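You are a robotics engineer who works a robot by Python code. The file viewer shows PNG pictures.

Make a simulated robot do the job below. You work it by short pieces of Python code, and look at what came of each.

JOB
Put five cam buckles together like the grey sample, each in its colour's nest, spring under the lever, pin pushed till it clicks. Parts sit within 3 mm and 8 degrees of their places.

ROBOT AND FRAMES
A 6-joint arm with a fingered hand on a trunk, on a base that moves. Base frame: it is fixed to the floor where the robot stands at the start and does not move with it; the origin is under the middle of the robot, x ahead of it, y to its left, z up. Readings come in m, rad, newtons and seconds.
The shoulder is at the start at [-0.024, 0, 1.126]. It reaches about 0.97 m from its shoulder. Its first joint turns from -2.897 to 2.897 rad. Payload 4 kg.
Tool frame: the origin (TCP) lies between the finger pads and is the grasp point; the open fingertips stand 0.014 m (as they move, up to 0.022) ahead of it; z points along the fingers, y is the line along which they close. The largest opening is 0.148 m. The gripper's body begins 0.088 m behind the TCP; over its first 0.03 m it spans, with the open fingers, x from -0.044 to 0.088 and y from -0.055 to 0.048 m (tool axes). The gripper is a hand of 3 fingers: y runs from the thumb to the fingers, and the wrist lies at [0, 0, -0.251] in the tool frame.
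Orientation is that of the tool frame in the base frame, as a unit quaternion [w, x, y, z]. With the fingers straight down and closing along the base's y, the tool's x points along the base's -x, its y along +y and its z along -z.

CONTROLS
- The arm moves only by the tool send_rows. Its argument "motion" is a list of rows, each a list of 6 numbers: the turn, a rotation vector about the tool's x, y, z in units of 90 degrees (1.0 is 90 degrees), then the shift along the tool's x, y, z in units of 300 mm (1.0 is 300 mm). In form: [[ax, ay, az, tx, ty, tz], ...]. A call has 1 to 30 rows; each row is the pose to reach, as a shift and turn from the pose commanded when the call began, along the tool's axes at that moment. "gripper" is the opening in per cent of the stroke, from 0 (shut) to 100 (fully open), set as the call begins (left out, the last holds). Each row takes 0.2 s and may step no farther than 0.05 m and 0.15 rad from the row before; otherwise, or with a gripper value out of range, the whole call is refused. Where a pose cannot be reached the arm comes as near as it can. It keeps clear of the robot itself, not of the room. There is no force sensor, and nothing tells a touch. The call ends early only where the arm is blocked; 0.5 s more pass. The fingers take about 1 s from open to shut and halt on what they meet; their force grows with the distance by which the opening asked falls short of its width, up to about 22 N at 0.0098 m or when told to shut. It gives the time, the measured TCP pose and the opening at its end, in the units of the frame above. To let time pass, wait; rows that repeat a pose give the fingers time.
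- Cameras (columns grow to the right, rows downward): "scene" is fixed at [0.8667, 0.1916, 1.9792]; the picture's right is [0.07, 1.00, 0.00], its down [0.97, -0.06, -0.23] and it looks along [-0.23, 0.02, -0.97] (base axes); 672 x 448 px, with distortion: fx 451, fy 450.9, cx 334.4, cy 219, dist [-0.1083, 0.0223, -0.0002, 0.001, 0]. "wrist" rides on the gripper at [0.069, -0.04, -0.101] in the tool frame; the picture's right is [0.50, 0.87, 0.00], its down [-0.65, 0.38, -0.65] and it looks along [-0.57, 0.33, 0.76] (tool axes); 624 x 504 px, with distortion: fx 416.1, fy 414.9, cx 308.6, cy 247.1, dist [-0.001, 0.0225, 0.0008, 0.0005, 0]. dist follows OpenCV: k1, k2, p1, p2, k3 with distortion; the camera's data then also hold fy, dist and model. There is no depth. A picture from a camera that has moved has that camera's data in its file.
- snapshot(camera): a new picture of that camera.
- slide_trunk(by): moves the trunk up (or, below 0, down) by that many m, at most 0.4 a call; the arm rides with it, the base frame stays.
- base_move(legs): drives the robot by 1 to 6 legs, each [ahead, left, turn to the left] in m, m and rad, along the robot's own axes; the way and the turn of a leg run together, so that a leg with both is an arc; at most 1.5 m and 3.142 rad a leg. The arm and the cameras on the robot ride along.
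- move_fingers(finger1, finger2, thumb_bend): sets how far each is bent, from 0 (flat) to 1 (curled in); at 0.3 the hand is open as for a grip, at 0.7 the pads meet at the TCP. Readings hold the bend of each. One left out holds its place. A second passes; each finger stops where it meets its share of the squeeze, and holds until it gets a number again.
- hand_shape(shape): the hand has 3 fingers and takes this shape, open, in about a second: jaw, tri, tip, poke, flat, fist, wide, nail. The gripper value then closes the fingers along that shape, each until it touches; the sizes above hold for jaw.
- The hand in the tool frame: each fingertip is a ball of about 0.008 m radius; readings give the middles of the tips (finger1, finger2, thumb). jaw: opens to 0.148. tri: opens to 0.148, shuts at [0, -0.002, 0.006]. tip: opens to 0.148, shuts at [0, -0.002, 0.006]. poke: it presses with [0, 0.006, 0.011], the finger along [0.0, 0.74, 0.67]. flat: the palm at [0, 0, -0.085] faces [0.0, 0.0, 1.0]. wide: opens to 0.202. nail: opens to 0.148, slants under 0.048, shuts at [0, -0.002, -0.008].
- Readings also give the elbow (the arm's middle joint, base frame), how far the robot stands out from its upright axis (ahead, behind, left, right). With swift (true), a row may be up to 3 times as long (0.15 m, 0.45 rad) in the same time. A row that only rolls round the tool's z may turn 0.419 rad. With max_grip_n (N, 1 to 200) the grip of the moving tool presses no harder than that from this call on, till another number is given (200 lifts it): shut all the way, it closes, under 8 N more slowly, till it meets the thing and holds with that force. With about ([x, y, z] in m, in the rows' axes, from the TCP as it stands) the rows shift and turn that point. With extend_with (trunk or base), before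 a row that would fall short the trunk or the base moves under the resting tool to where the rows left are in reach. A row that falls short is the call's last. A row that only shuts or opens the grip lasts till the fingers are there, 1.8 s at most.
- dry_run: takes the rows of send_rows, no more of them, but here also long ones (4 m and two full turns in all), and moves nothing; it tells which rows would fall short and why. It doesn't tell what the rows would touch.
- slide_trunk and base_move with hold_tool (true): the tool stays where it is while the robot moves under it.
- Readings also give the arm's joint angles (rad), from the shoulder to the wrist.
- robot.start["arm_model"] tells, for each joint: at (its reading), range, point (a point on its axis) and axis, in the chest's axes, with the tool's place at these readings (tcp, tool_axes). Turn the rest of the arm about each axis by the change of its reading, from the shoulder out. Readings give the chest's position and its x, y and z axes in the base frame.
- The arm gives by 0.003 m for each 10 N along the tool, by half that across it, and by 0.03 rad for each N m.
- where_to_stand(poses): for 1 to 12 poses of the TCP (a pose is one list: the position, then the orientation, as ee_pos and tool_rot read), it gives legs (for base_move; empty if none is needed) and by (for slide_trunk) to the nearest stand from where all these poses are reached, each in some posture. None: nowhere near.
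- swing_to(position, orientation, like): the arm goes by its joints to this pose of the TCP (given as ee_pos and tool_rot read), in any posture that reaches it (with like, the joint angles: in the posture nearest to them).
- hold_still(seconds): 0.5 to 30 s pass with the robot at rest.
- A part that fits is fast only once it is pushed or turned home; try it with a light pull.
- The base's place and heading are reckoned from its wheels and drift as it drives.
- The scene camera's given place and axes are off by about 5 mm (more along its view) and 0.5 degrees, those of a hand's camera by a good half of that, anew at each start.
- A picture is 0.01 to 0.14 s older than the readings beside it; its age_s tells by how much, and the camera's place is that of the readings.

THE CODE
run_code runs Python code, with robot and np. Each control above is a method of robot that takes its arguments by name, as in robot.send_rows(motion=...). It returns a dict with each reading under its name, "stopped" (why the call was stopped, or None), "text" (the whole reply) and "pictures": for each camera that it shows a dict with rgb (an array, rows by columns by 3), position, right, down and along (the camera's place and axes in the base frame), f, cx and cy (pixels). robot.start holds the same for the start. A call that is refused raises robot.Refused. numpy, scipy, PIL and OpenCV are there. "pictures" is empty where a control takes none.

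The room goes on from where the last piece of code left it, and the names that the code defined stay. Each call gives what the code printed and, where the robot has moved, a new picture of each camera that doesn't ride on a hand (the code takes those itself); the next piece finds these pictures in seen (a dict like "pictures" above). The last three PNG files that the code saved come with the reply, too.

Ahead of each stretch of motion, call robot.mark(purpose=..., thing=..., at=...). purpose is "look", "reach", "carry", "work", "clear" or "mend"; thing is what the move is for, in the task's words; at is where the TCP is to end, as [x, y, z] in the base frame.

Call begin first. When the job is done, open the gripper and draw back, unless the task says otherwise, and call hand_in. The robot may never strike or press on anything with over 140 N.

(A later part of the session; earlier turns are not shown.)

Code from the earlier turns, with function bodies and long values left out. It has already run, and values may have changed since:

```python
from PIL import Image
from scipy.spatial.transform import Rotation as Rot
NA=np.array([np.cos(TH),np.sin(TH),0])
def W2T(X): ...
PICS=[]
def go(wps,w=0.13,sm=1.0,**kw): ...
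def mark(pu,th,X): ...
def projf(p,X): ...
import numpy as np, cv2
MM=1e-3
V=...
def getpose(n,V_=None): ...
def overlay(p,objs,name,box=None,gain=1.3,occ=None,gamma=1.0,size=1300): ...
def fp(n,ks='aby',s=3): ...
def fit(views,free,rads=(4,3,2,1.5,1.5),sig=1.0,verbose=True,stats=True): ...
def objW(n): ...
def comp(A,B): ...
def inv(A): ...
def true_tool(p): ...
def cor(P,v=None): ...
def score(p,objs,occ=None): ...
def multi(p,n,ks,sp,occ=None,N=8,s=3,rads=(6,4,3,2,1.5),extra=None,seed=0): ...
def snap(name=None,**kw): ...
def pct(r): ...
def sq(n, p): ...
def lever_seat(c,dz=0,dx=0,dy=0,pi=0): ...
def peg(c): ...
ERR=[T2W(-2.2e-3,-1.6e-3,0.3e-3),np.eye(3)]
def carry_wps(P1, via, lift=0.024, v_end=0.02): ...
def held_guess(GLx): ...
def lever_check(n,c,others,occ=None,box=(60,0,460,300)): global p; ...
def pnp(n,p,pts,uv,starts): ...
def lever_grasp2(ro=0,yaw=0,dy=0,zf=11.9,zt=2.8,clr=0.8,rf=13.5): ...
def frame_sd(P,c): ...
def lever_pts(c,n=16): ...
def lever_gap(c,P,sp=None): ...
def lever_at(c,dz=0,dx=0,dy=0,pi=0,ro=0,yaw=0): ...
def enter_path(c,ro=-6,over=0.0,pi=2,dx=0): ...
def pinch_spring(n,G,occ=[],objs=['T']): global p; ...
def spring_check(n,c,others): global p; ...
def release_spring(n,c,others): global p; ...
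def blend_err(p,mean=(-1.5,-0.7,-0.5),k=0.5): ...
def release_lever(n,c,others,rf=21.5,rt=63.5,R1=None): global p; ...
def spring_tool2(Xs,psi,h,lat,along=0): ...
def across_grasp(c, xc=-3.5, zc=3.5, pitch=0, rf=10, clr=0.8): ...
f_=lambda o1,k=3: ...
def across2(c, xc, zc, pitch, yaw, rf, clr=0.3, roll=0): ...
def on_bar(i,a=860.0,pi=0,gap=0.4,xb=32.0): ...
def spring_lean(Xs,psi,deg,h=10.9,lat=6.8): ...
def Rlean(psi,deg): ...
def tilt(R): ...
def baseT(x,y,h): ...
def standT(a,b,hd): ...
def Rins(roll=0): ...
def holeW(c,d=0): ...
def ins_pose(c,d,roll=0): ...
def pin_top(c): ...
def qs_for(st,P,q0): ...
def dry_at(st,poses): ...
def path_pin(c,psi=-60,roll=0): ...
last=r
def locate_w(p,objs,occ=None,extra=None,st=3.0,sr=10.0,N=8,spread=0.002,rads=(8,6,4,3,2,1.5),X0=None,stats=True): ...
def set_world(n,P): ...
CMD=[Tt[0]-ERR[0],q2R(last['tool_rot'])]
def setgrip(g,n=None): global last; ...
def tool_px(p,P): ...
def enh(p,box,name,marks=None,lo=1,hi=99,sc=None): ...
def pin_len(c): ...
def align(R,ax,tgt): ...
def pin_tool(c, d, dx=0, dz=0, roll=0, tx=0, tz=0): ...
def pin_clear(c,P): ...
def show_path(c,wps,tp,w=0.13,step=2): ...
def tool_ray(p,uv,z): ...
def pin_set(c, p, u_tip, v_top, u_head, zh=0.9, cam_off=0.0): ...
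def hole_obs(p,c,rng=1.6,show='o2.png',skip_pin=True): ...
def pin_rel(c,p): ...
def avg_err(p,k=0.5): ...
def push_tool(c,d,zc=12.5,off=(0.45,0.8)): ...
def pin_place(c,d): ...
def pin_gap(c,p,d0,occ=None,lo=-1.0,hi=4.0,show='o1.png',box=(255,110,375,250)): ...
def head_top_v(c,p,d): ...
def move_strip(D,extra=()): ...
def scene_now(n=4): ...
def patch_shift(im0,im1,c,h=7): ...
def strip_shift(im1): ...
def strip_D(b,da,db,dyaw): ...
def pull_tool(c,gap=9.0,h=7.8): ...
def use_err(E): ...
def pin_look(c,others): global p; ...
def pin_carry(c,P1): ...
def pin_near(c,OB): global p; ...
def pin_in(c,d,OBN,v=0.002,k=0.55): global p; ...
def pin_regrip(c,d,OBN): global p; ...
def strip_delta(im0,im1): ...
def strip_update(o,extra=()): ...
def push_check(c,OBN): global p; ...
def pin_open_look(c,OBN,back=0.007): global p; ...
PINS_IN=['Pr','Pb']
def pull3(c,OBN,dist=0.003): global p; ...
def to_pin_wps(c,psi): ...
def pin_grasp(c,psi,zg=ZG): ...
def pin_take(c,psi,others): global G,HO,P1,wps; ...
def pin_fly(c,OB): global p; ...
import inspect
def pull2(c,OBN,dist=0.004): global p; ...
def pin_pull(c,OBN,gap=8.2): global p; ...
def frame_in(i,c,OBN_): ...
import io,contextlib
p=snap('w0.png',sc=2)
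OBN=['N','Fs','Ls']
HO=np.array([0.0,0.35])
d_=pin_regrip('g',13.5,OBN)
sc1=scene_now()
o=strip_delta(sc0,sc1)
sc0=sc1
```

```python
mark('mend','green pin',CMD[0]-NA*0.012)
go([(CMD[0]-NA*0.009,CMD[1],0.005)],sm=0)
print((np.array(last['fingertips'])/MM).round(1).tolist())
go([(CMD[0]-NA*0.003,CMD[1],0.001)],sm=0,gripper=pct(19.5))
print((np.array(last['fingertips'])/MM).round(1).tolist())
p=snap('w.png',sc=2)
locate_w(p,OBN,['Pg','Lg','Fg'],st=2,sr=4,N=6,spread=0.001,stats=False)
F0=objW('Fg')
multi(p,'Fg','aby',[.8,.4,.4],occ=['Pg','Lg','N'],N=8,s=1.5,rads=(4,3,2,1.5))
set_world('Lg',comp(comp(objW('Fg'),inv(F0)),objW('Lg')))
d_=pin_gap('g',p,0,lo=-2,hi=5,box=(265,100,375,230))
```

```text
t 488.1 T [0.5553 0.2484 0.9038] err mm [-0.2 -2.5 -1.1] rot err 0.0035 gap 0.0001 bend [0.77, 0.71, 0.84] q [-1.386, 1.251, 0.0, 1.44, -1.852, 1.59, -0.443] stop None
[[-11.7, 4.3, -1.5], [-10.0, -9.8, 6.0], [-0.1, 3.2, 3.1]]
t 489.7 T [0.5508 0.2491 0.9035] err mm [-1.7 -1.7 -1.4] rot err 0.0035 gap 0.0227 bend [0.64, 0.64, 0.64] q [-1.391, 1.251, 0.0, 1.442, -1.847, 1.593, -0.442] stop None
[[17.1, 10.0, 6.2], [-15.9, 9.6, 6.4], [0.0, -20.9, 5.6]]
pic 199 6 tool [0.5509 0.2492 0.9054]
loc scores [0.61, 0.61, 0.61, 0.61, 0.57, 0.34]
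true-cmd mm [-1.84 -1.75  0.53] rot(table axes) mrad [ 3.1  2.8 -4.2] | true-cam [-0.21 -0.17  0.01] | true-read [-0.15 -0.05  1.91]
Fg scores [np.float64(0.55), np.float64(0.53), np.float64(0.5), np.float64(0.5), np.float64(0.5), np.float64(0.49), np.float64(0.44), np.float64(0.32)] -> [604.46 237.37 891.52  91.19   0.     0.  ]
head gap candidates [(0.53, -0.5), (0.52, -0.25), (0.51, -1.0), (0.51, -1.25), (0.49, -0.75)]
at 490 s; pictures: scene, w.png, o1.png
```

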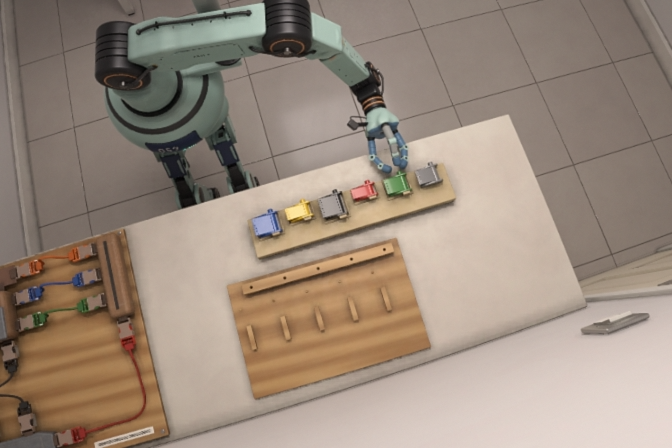

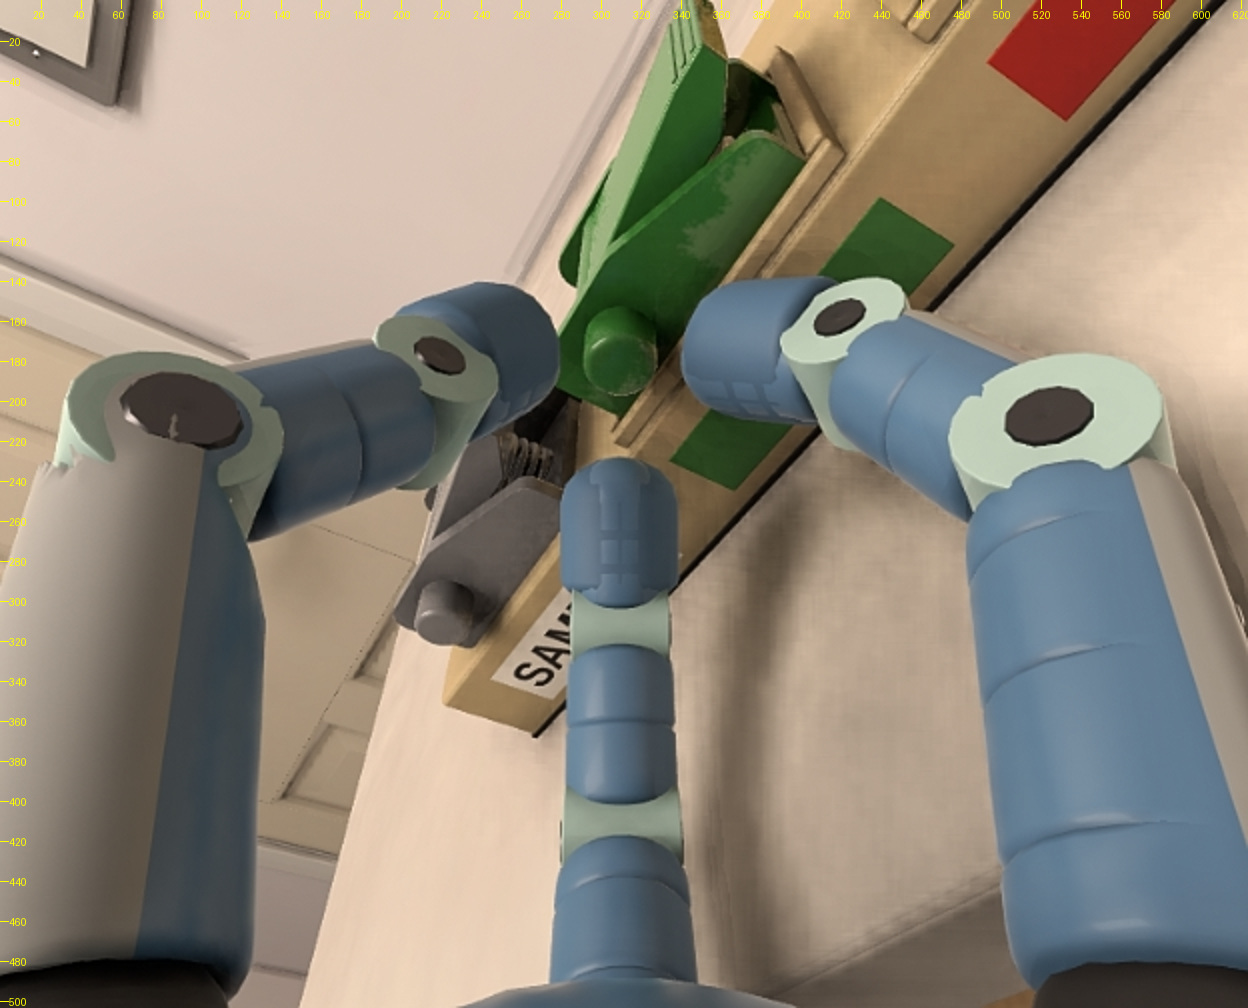

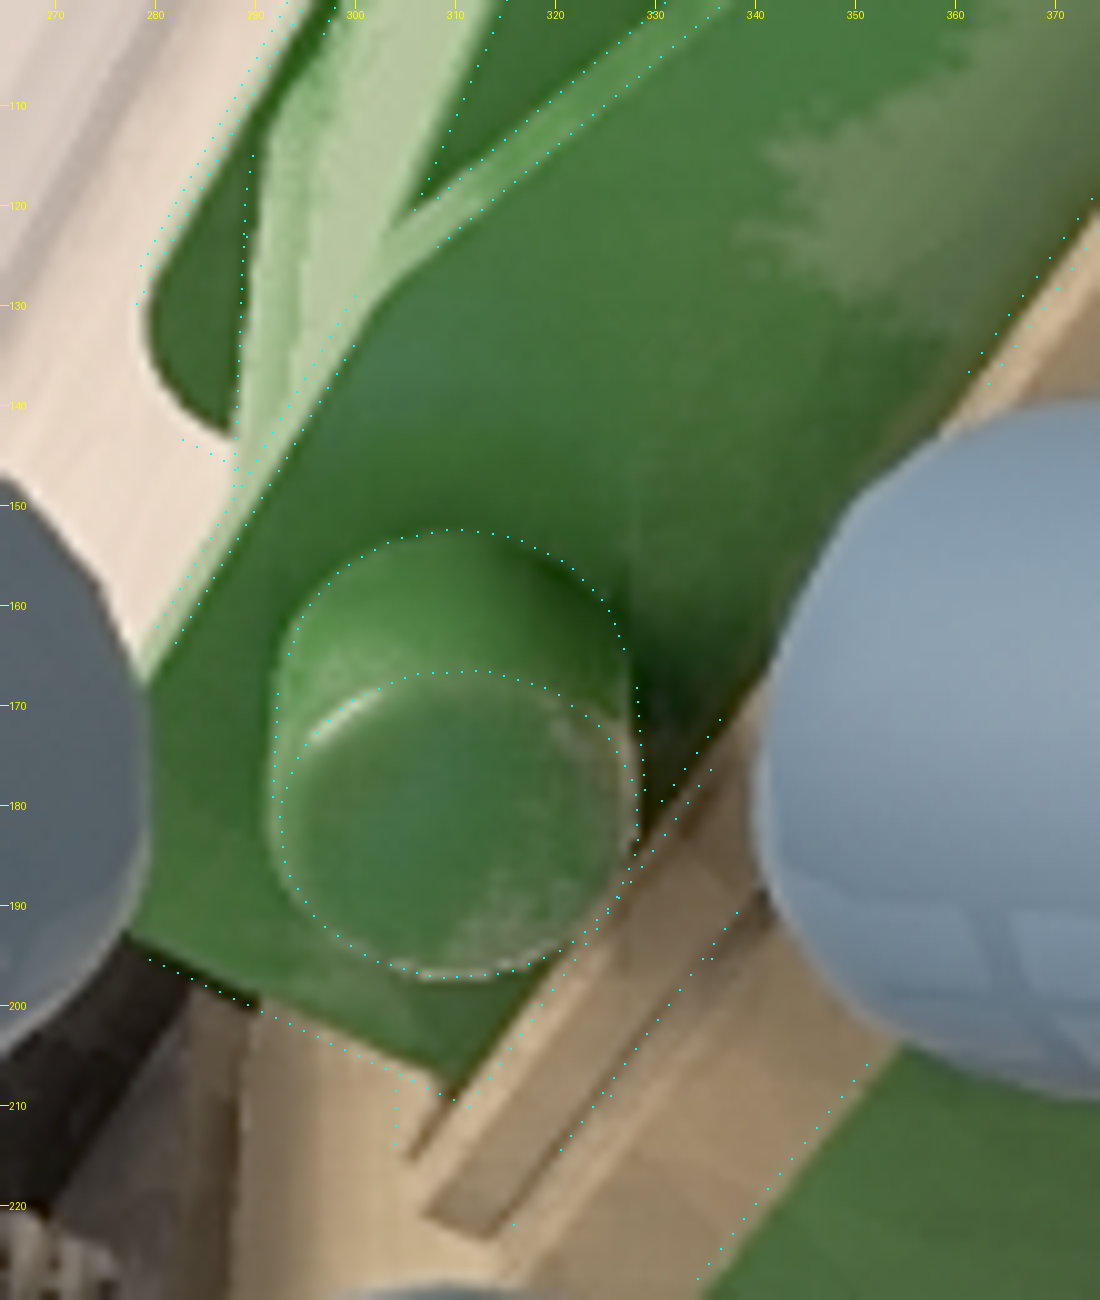

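```python
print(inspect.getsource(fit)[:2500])
overlay(p,['Fg','N','Lg','Fs','Ls'],'o1.png',box=(190,0,480,380),gamma=0.7,gain=1.1)
sv={k:v for k,v in V.items() if k.startswith('Fg.')}
multi(p,'Fg','abzypr',[.8,.6,.4,.6,.6,.8],occ=['Pg','Lg','N'],N=14,s=1.5,rads=(4,3,2,1.5))
pin_gap('g',p,0,lo=-2,hi=5,box=(265,100,375,230),show='o2.png')
print(getpose('Fg'),sv)
```

```text
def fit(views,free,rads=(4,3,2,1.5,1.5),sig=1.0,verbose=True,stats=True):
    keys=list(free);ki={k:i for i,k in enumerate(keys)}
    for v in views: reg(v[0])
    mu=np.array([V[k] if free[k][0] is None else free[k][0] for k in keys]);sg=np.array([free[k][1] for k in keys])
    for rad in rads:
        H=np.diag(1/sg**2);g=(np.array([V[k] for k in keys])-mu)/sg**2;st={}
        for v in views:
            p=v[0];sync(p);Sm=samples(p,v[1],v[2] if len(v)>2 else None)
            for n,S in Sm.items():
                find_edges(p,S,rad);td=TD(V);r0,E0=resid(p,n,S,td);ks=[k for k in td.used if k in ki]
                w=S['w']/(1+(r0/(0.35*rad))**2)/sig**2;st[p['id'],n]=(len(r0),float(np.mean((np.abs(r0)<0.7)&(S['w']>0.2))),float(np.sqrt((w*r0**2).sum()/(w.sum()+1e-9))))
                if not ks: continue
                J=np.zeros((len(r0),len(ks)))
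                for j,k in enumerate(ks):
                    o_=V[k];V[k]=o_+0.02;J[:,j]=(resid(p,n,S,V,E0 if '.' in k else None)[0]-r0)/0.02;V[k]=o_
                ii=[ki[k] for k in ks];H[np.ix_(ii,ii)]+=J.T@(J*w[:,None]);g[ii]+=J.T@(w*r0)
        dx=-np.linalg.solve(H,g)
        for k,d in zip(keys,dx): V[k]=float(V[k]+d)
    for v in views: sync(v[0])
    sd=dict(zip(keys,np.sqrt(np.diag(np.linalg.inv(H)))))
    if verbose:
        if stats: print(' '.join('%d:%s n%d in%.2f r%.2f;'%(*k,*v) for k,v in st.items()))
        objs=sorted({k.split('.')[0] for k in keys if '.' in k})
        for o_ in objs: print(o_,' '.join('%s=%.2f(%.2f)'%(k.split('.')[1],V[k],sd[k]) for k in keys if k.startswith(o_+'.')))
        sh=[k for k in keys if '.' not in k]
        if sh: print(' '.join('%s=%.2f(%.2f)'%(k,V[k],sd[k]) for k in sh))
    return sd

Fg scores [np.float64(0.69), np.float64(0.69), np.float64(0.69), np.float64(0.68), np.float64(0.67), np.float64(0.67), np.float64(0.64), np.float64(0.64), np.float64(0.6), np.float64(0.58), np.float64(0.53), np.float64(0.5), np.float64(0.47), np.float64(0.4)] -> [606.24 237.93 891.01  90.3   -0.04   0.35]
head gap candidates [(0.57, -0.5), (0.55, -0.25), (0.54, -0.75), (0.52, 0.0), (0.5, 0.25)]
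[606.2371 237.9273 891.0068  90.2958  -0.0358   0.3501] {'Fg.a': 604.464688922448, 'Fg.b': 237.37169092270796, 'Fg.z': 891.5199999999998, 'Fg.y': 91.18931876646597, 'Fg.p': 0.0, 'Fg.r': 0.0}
at 490 s; pictures: o1.png, o2.png
```

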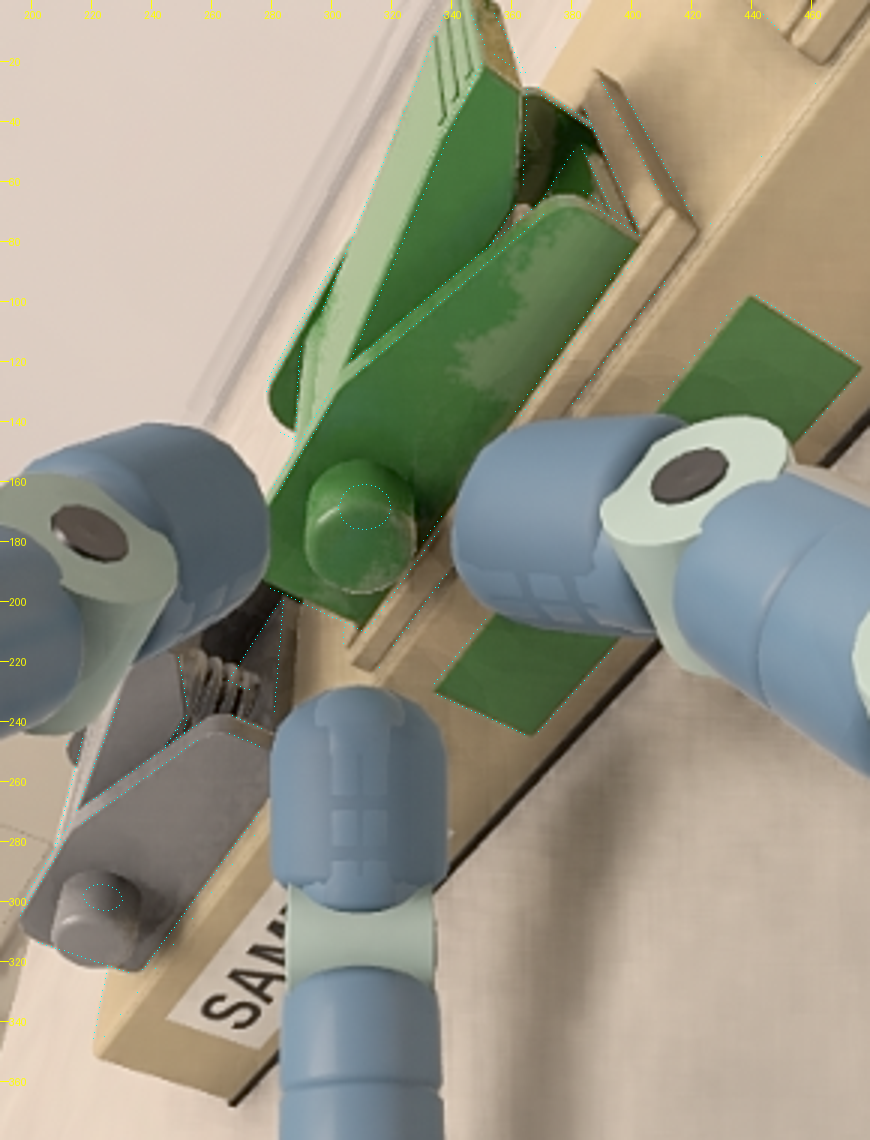

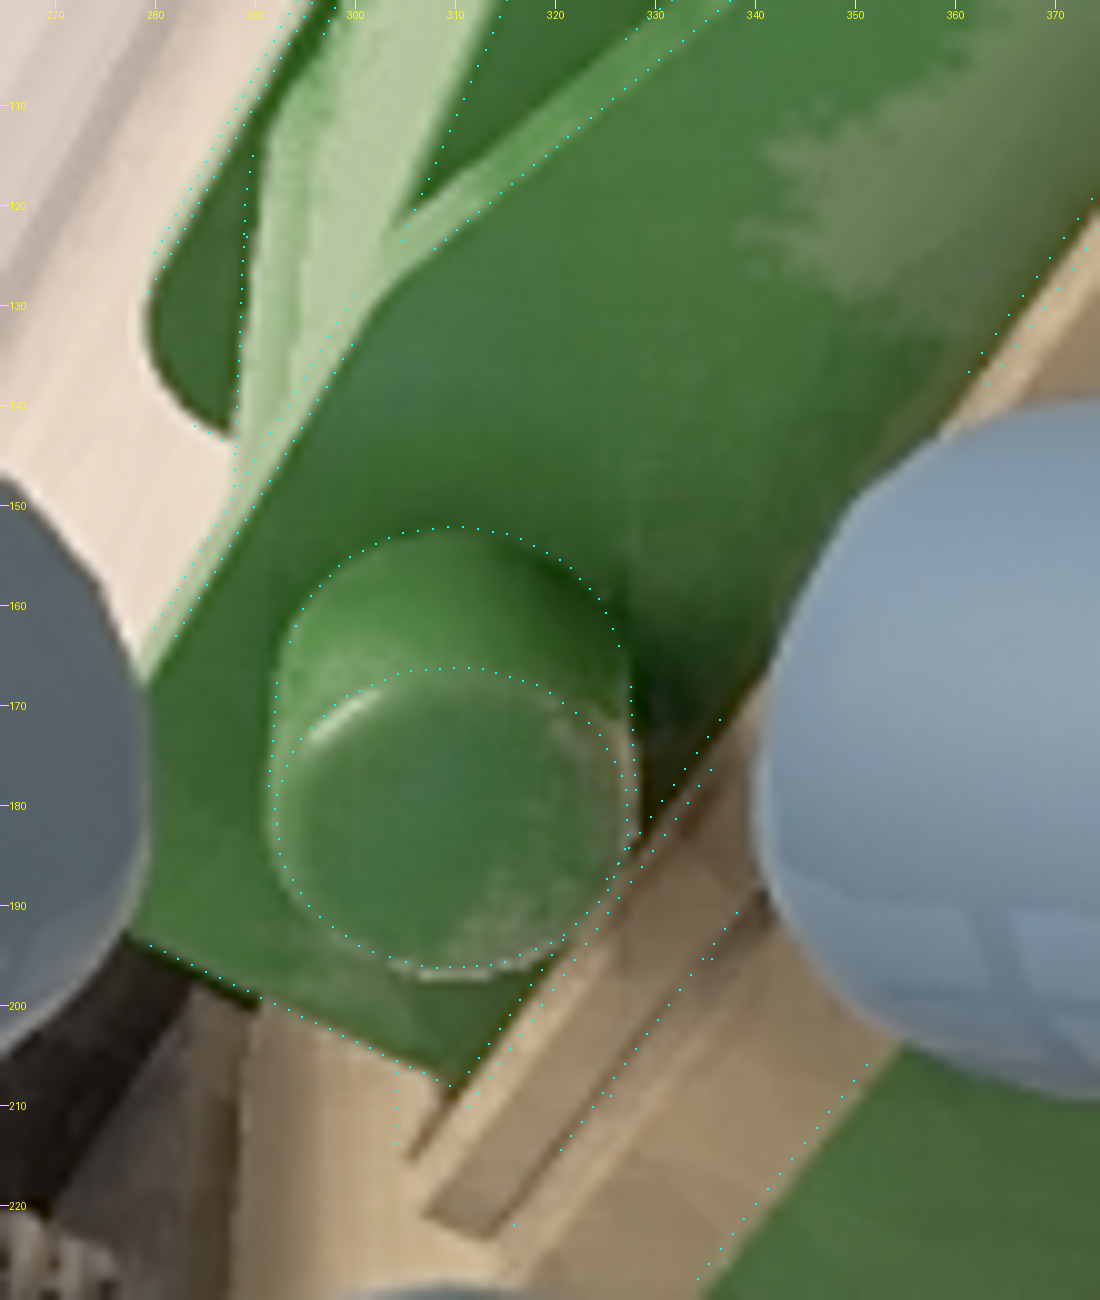

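```python
for i in range(135,163):
    q=PICS[i];print(i,(W2T(true_tool(q)[0])/MM).round(1),end=' | ')
print()
print(PICS[199].keys())
```

```text
135 [548.4 165.6 904.8] | 136 [552.  165.6 905.8] | 137 [547.4 166.2 905.8] | 138 [566.  166.1 912.8] | 139 [562.8 166.  913.2] | 140 [746.9  70.3 953.1] | 141 [748.9  70.7 932.4] | 142 [749.4  70.9 932.6] | 143 [504.1 -87.1 905.6] | 144 [515.9 -86.2 904.8] | 145 [527.9 -85.6 904.5] | 146 [544.3 -85.5 905.3] | 147 [556.9 -85.8 905.6] | 148 [540.  -85.9 905.5] | 149 [551.  -86.3 905.7] | 150 [558.3 -85.9 905.8] | 151 [551.5 -86.4 905.9] | 152 [568.6 -85.9 913.3] | 153 [566.1 -85.3 913.3] | 154 [568.3 -84.9 912.8] | 155 [567.2 -86.2 913.4] | 156 [565.8 -86.  913.4] | 157 [ 746.4 -183.1  958.7] | 158 [ 746.5 -181.8  938.5] | 159 [ 746.4 -181.4  938.3] | 160 [500.3  81.2 905.2] | 161 [512.4  80.9 902.8] | 162 [524.6  81.9 903.6] | 
dict_keys(['position', 'right', 'down', 'along', 'f', 'cx', 'cy', 'fy', 'dist', 'model', 'age_s', 'rgb', 'nom', 'ee', 'tips', 'base', 'X', 'R', 'id', 'd', 'cmd', 'mask', 'dcur', 'g'])
at 490 s; pictures: none, as the robot has not moved
```

```python
def gap_cmp(i,c):
    global HO
    q=PICS[i];svV=dict(V);ho=HO.copy();out=[]
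    with contextlib.redirect_stdout(io.StringIO()):
        multi(q,'F'+c,'ab',[2.0,.4],occ=['P'+c,'L'+c,'N'],N=8,s=4,rads=(6,4,3,2,1.5))
        multi(q,'F'+c,'abzypr',[.8,.5,.4,.5,.5,.7],occ=['P'+c,'L'+c,'N'],N=12,s=1.5,rads=(3,2,1.5))
    sF=score(q,['F'+c],['P'+c,'L'+c,'N'])
    best=[]
    for e in np.arange(-0.6,0.61,0.15):
        HO=np.array([0.15-0.5*e,0.3-0.866*e])
        for d in np.arange(-2,2.01,0.2):
            pin_place(c,d);best.append((float(score(q,['P'+c],['F'+c])),d,e))
    best.sort(reverse=True);w=np.array([b[0] for b in best[:8]]);A=np.array([b[1:] for b in best[:8]])
    print(c,i,'frame score %.2f'%sF,getpose('F'+c).round(2),'gap %.2f side %.2f score %.2f'%(*A.mean(0),w[0]))
    V.clear();V.update(svV);HO=ho
for i,c_ in ((137,'r'),(151,'b'),(168,'k'),(183,'y'),(199,'g')): gap_cmp(i,c_)
ims=[]
for i in (137,151,168,183,199):
    a=PICS[i]['rgb'][135:230,275:345].astype(float);a=np.clip((a/np.percentile(a,92))**0.6,0,1)
    ims.append(np.array(Image.fromarray((a*255).astype(np.uint8)).resize((70*5,95*5),Image.BICUBIC)))
Image.fromarray(np.concatenate(ims,1)).save('o1.png')
```

```text
r 137 frame score 0.67 [596.95 153.1  891.24  90.99  -0.29   0.53] gap -0.90 side 0.23 score 0.65
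b 151 frame score 0.74 [609.36 -99.13 891.49  90.57  -0.25  -0.03] gap -1.63 side 0.06 score 0.58
k 168 frame score 0.63 [612.13  68.86 891.26  90.64   0.07   0.25] gap -1.35 side 0.30 score 0.54
y 183 frame score 0.76 [602.72 -14.9  891.22  90.25  -0.03   0.24] gap -0.58 side 0.09 score 0.58
g 199 frame score 0.69 [606.34 237.95 890.98  90.28  -0.05   0.34] gap -0.55 side -0.06 score 0.57
at 490 s; pictures: o1.png
```

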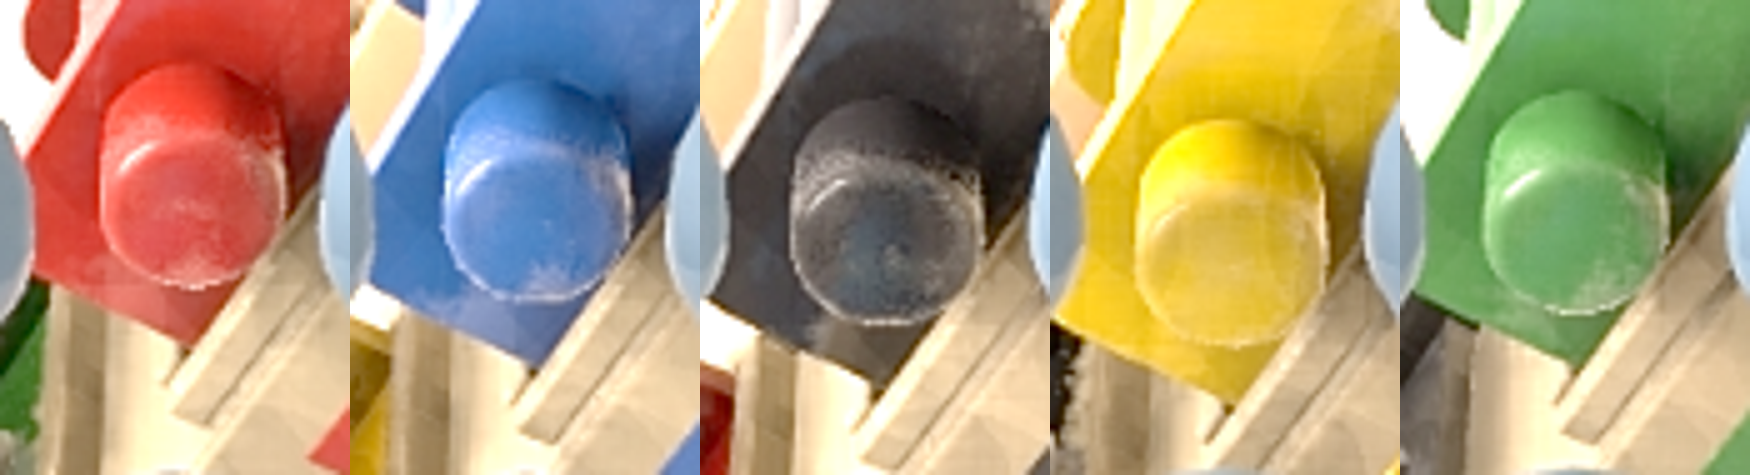

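```python
def gap_obl(i,c,pc=None,box=None):
    q=PICS[i];svV=dict(V);pc=pc or c
    occ=['P'+pc,'L'+c,'N']
    def place(d,dx,dz):
        F=objW('F'+c);set_world('P'+pc,(F[0]+F[1]@np.array([13+dx,V['w'+c]/2+d+V['phh'],12.95+dz])*MM,F[1]@Rot.from_euler('x',-90,degrees=True).as_matrix()))
    place(0,0.15,0.3)
    with contextlib.redirect_stdout(io.StringIO()):
        multi(q,'F'+c,'ab',[1.5,.4],occ=occ,N=8,s=4,rads=(4,3,2,1.5));place(0,0.15,0.3)
        multi(q,'F'+c,'abzy',[.8,.5,.4,.5],occ=occ,N=10,s=1.5,rads=(3,2,1.5))
    sF=score(q,['F'+c],occ);best=[]
    for dz in np.arange(-0.4,0.81,0.2):
        for d in np.arange(-2.4,2.01,0.2):
            place(d,0.15,dz);best.append((float(score(q,['P'+pc],['F'+c])),d,dz))
    best.sort(reverse=True);A=np.array([b[1:] for b in best[:6]])
    place(A[:,0].mean(),0.15,A[:,1].mean())
    F=objW('F'+c);h=objW('P'+pc)[0];v=h-q['position'];ang=np.degrees(np.arccos(abs(v@F[1][:,1])/np.linalg.norm(v)))
    uv=projf(q,h)[0]
    print(c,i,'view angle %.0f frame score %.2f'%(ang,sF),'gap %.2f dz %.2f score %.2f'%(*A.mean(0),best[0][0]))
    V.clear();V.update(svV);return uv
ims=[]
for i,c_,pc in ((196,'s','g'),(197,'s','g'),(199,'s','g'),(179,'k',None),(183,'k',None),(184,'k',None),(164,'r',None),(168,'r',None),(184,'r',None)):
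    uv=gap_obl(i,c_,pc);u,v=uv.astype(int)
    a=PICS[i]['rgb'][v-45:v+30,u-35:u+40].astype(float);a=np.clip((a/np.percentile(a,85))**0.6,0,1)
    ims.append(np.array(Image.fromarray((a*255).astype(np.uint8)).resize((75*6,75*6),Image.BICUBIC)))
Image.fromarray(np.concatenate([np.concatenate(ims[k:k+3],1) for k in (0,3,6)],0)).save('o1.png')
```

```text
s 196 view angle 54 frame score 0.78 gap -0.50 dz 0.00 score 0.40
s 197 view angle 49 frame score 0.76 gap -0.57 dz 0.00 score 0.53
s 199 view angle 52 frame score 0.67 gap -0.57 dz 0.03 score 0.44
k 179 view angle 54 frame score 0.72 gap -0.90 dz 0.03 score 0.44
k 183 view angle 53 frame score 0.60 gap -1.23 dz -0.23 score 0.35
k 184 view angle 56 frame score 0.60 gap -0.30 dz 0.20 score 0.36
r 164 view angle 51 frame score 0.67 gap -0.43 dz -0.07 score 0.53
r 168 view angle 52 frame score 0.70 gap -0.73 dz 0.33 score 0.50
r 184 view angle 64 frame score 0.61 gap -2.00 dz 0.10 score 0.47
at 490 s; pictures: o1.png
```

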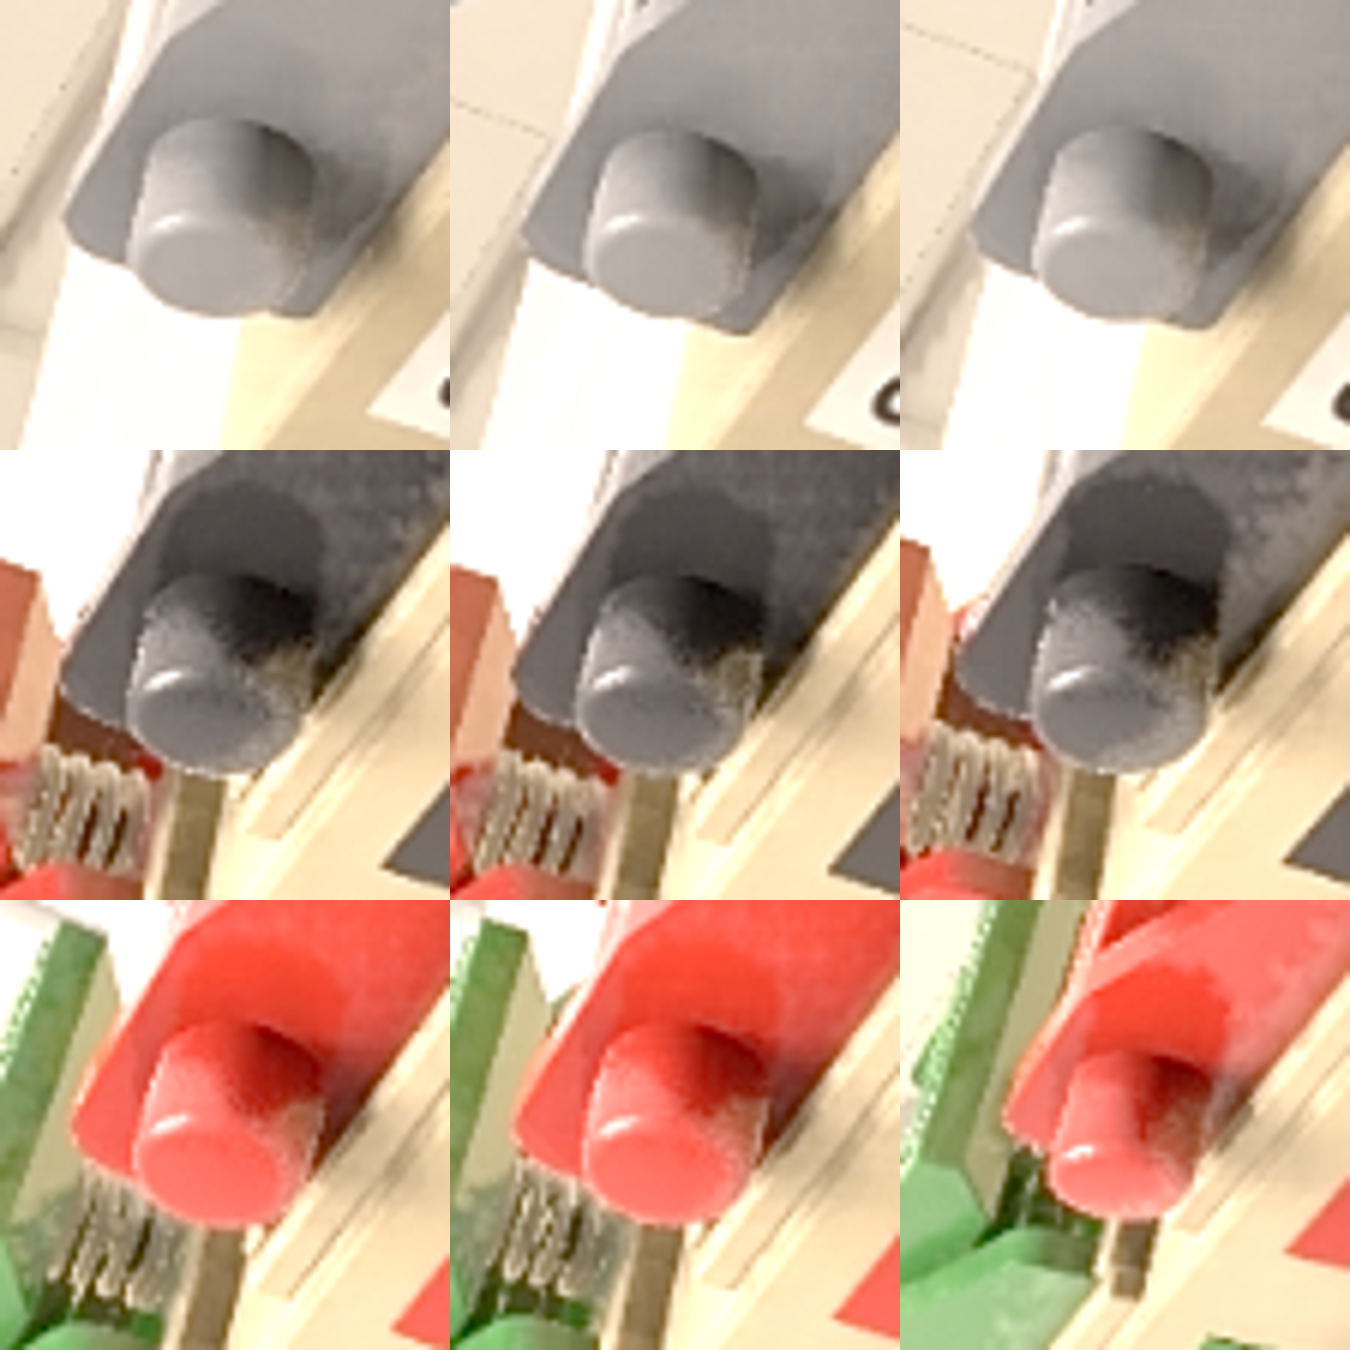

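```python
for k_,v_ in zip('abzypr',(606.0,237.5,891.52,90.4,0,0)): V['Fg.'+k_]=v_
pin_place('g',-0.5)
locate_w(p,OBN+['Fg'],['Pg','Lg'],st=2,sr=4,N=6,spread=0.001,extra=fp('Fg','aby',0.5),stats=True)
print(getpose('Fg').round(2),score(p,['Fg'],['Pg','Lg','N']))
pin_place('g',-0.5)
print('head top in tool',(comp(inv(true_tool(p)),objW('Pg'))[0]/MM).round(2),ERR[0]/MM)
overlay(p,['Fg','N','Pg','Fs'],'o1.png',box=(190,40,450,340),gamma=0.7,gain=1.1)
```

```text
199:N n325 in0.58 r0.51; 199:Fs n162 in0.77 r0.29; 199:Ls n45 in0.67 r0.45; 199:Fg n196 in0.81 r0.30;
Fg a=605.61(0.17) b=237.67(0.08) y=90.14(0.16)
d199 0=-0.68(0.13) 1=-0.37(0.09) 2=0.18(0.08) 3=-0.65(1.66) 4=4.85(1.66) 5=-1.13(0.84)
loc scores [0.62, 0.62, 0.62, 0.59, 0.49, 0.34]
true-cmd mm [-2.38 -1.79  0.7 ] rot(table axes) mrad [ 1.1 -0.8 -7. ] | true-cam [-0.75 -0.2   0.18] | true-read [-0.69 -0.09  2.08]
[605.61 237.67 891.52  90.14   0.     0.  ] 0.6946848410014982
head top in tool [-1.29  0.91 22.55] [-1.8259 -1.3985  0.7462]
at 490 s; pictures: o1.png
```

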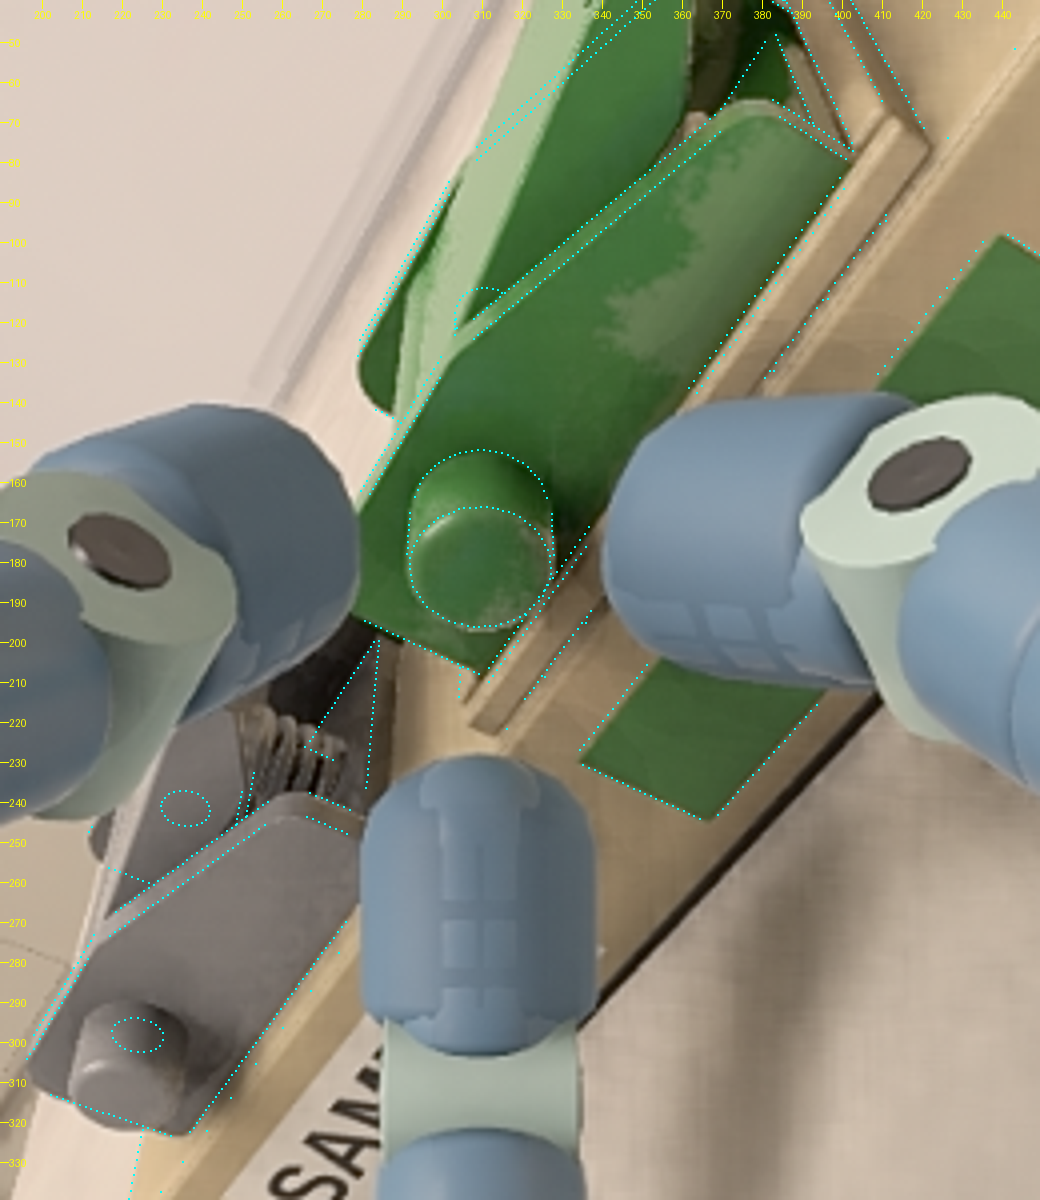

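```python
mark('mend','green pin',push_tool('g',0)[0])
set_world('Lg',comp(objW('Fg'),comp(inv(F0),objW('Lg')))) if False else None
sc0=scene_now();avg_err(p,0.5);r=setgrip(0,30)
ft=np.array(r['fingertips'])/MM
if np.all(ft[:,2]>4) and ft[0,0]>3.5 and ft[1,0]<-3.5:
    go([cor(push_tool('g',1.0),0.003),cor(push_tool('g',-4.3),0.0013)],sm=0)
    sc1=scene_now();o=strip_delta(sc0,sc1);strip_update(o,PINS_IN);sc0=sc1
    push_check('g',OBN)
```

```text
t 491.0 T [0.5509 0.2491 0.9034] err mm [-1.6 -1.7 -1.5] rot err 0.0035 gap 0.0 bend [0.7, 0.7, 0.7] q [-1.391, 1.251, 0.0, 1.442, -1.847, 1.593, -0.442] stop None
[[6.6, 3.4, 6.0], [-6.7, 3.0, 6.6], [0.4, -5.4, 7.0]]
t 492.7 T [0.5591 0.2497 0.9043] err mm [-6.1 -2.7 -0.6] rot err 0.0052 gap 0.0 bend [0.71, 0.71, 0.7] q [-1.377, 1.253, 0.0, 1.421, -1.848, 1.576, -0.457] stop None
strip ends moved (right,left) mm [ 0.01 -0.02] [-0.05 -0.02]
[[5.0, 1.5, 4.7], [-3.0, 3.2, 6.5], [0.1, -3.4, 4.2]]
pic 200 6 tool [0.5575 0.2508 0.9058]
loc scores [0.61, 0.61, 0.6, 0.42]
true-cmd mm [-6.81 -1.17  0.62] rot(table axes) mrad [ 3.8  1.8 -3.7] | true-cam [ 0.94  0.36 -0.26] | true-read [-0.68  1.51  1.21]
head gap by TCP 0.24 [(0, 159.9), (1, 161.4), (2, 162.9), (4, 165.9), (8, 172.3)]
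at 493 s; pictures: scene, w.png, o1.png
```

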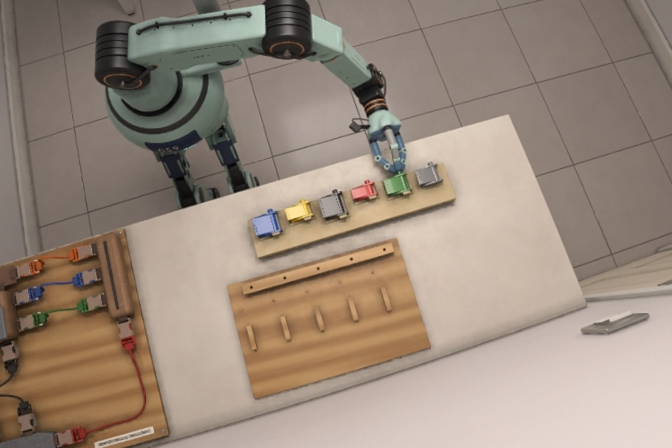

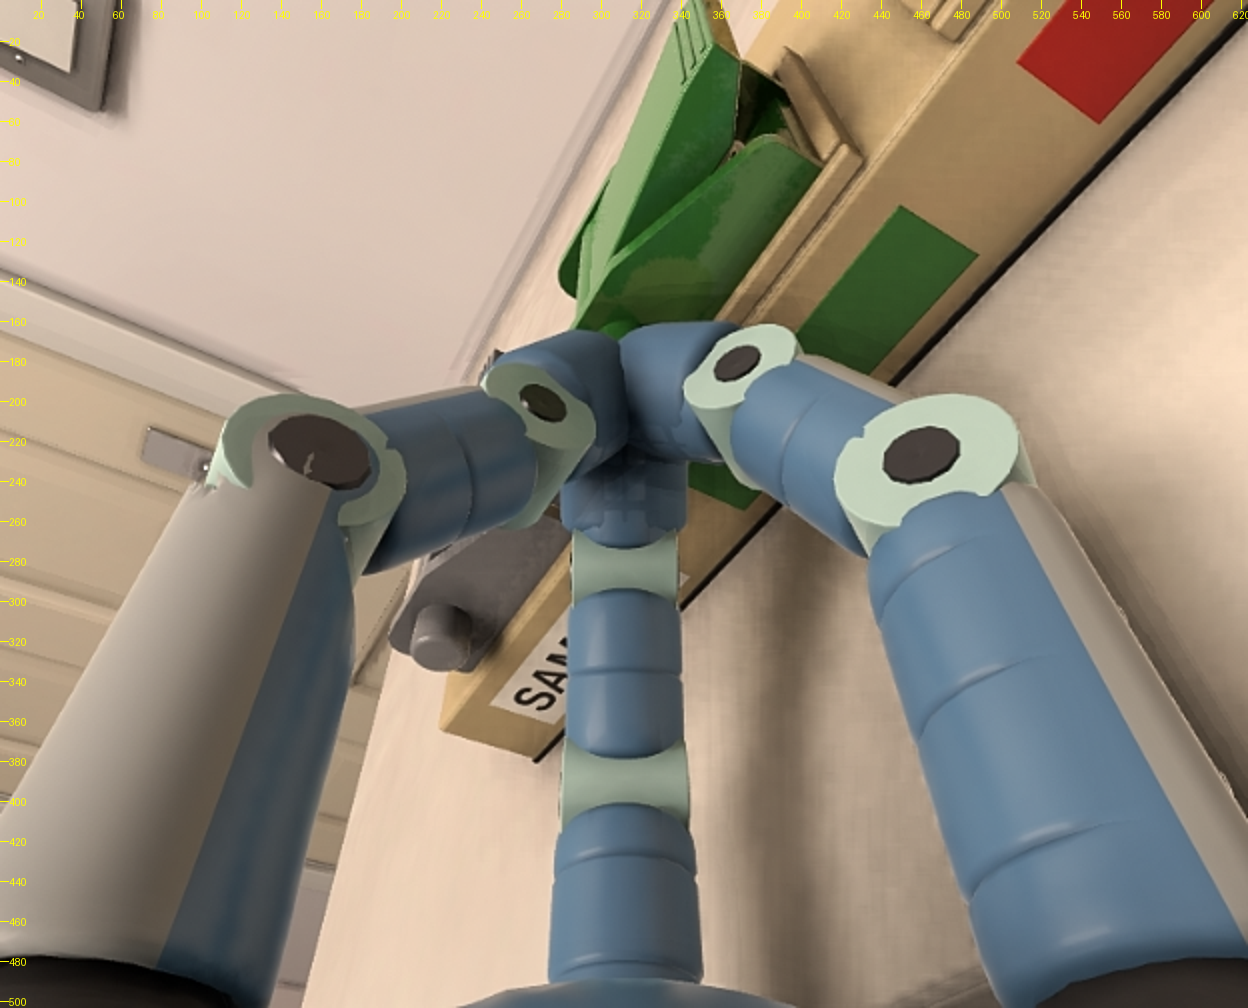

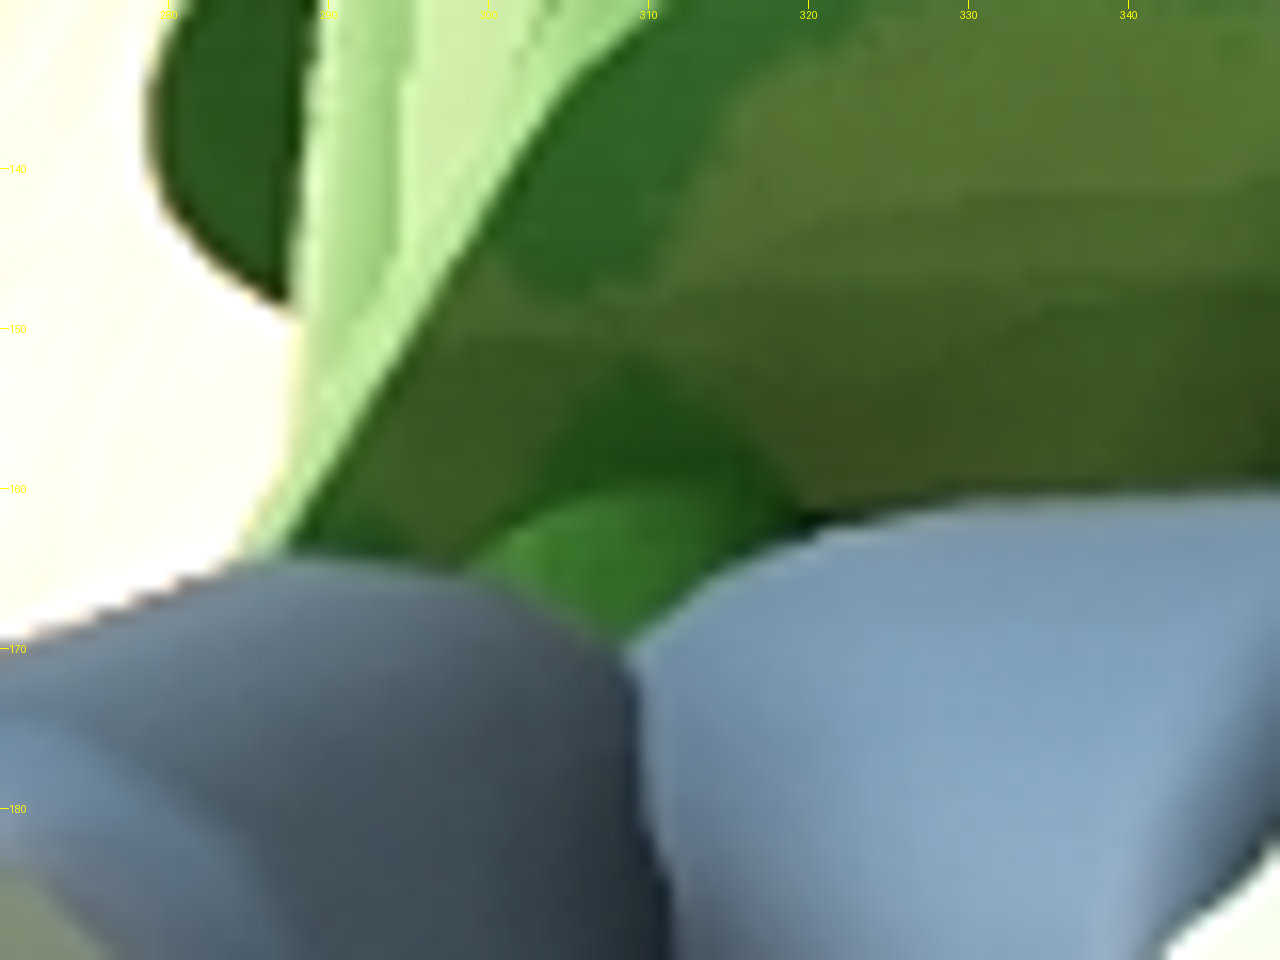

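```python
mark('work','green pin',pull_tool('g')[0])
go([(CMD[0]-NA*0.0075,CMD[1],0.003)],sm=0,gripper=pct(19))
print((np.array(last['fingertips'])/MM).round(1).tolist())
p=snap('w.png',sc=2)
locate_w(p,OBN+['Fg'],['Pg','Lg'],st=2,sr=4,N=6,spread=0.001,extra=fp('Fg','aby',0.3),stats=False)
print(getpose('Fg').round(2),score(p,['Fg'],['Pg','Lg','N']))
gap_cmp(p['id'],'g')
pin_place('g',-0.5)
overlay(p,['Fg','N','Pg'],'o1.png',box=(265,115,365,225),gamma=0.6,gain=1.1)
```

```text
t 493.7 T [0.5567 0.2509 0.9031] err mm [-1.  -1.5 -1.8] rot err 0.0053 gap 0.022 bend [0.64, 0.64, 0.64] q [-1.384, 1.251, 0.0, 1.424, -1.841, 1.581, -0.454] stop None
[[16.5, 9.0, 5.8], [-15.9, 9.1, 6.4], [0.0, -18.3, 6.3]]
pic 201 6 tool [0.5558 0.2499 0.9054]
loc scores [0.63, 0.63, 0.63, 0.62, 0.61, 0.41]
true-cmd mm [-2.01 -1.86  0.72] rot(table axes) mrad [ 3.6  4.  -5.4] | true-cam [-0.07  0.64  0.19] | true-read [-0.99 -0.37  2.52]
[605.56 237.71 891.52  90.23   0.     0.  ] 0.6619486767133532
g 201 frame score 0.67 [605.86 237.78 891.36  90.22   0.01   0.17] gap -0.63 side 0.04 score 0.57
at 494 s; pictures: scene, w.png, o1.png
```

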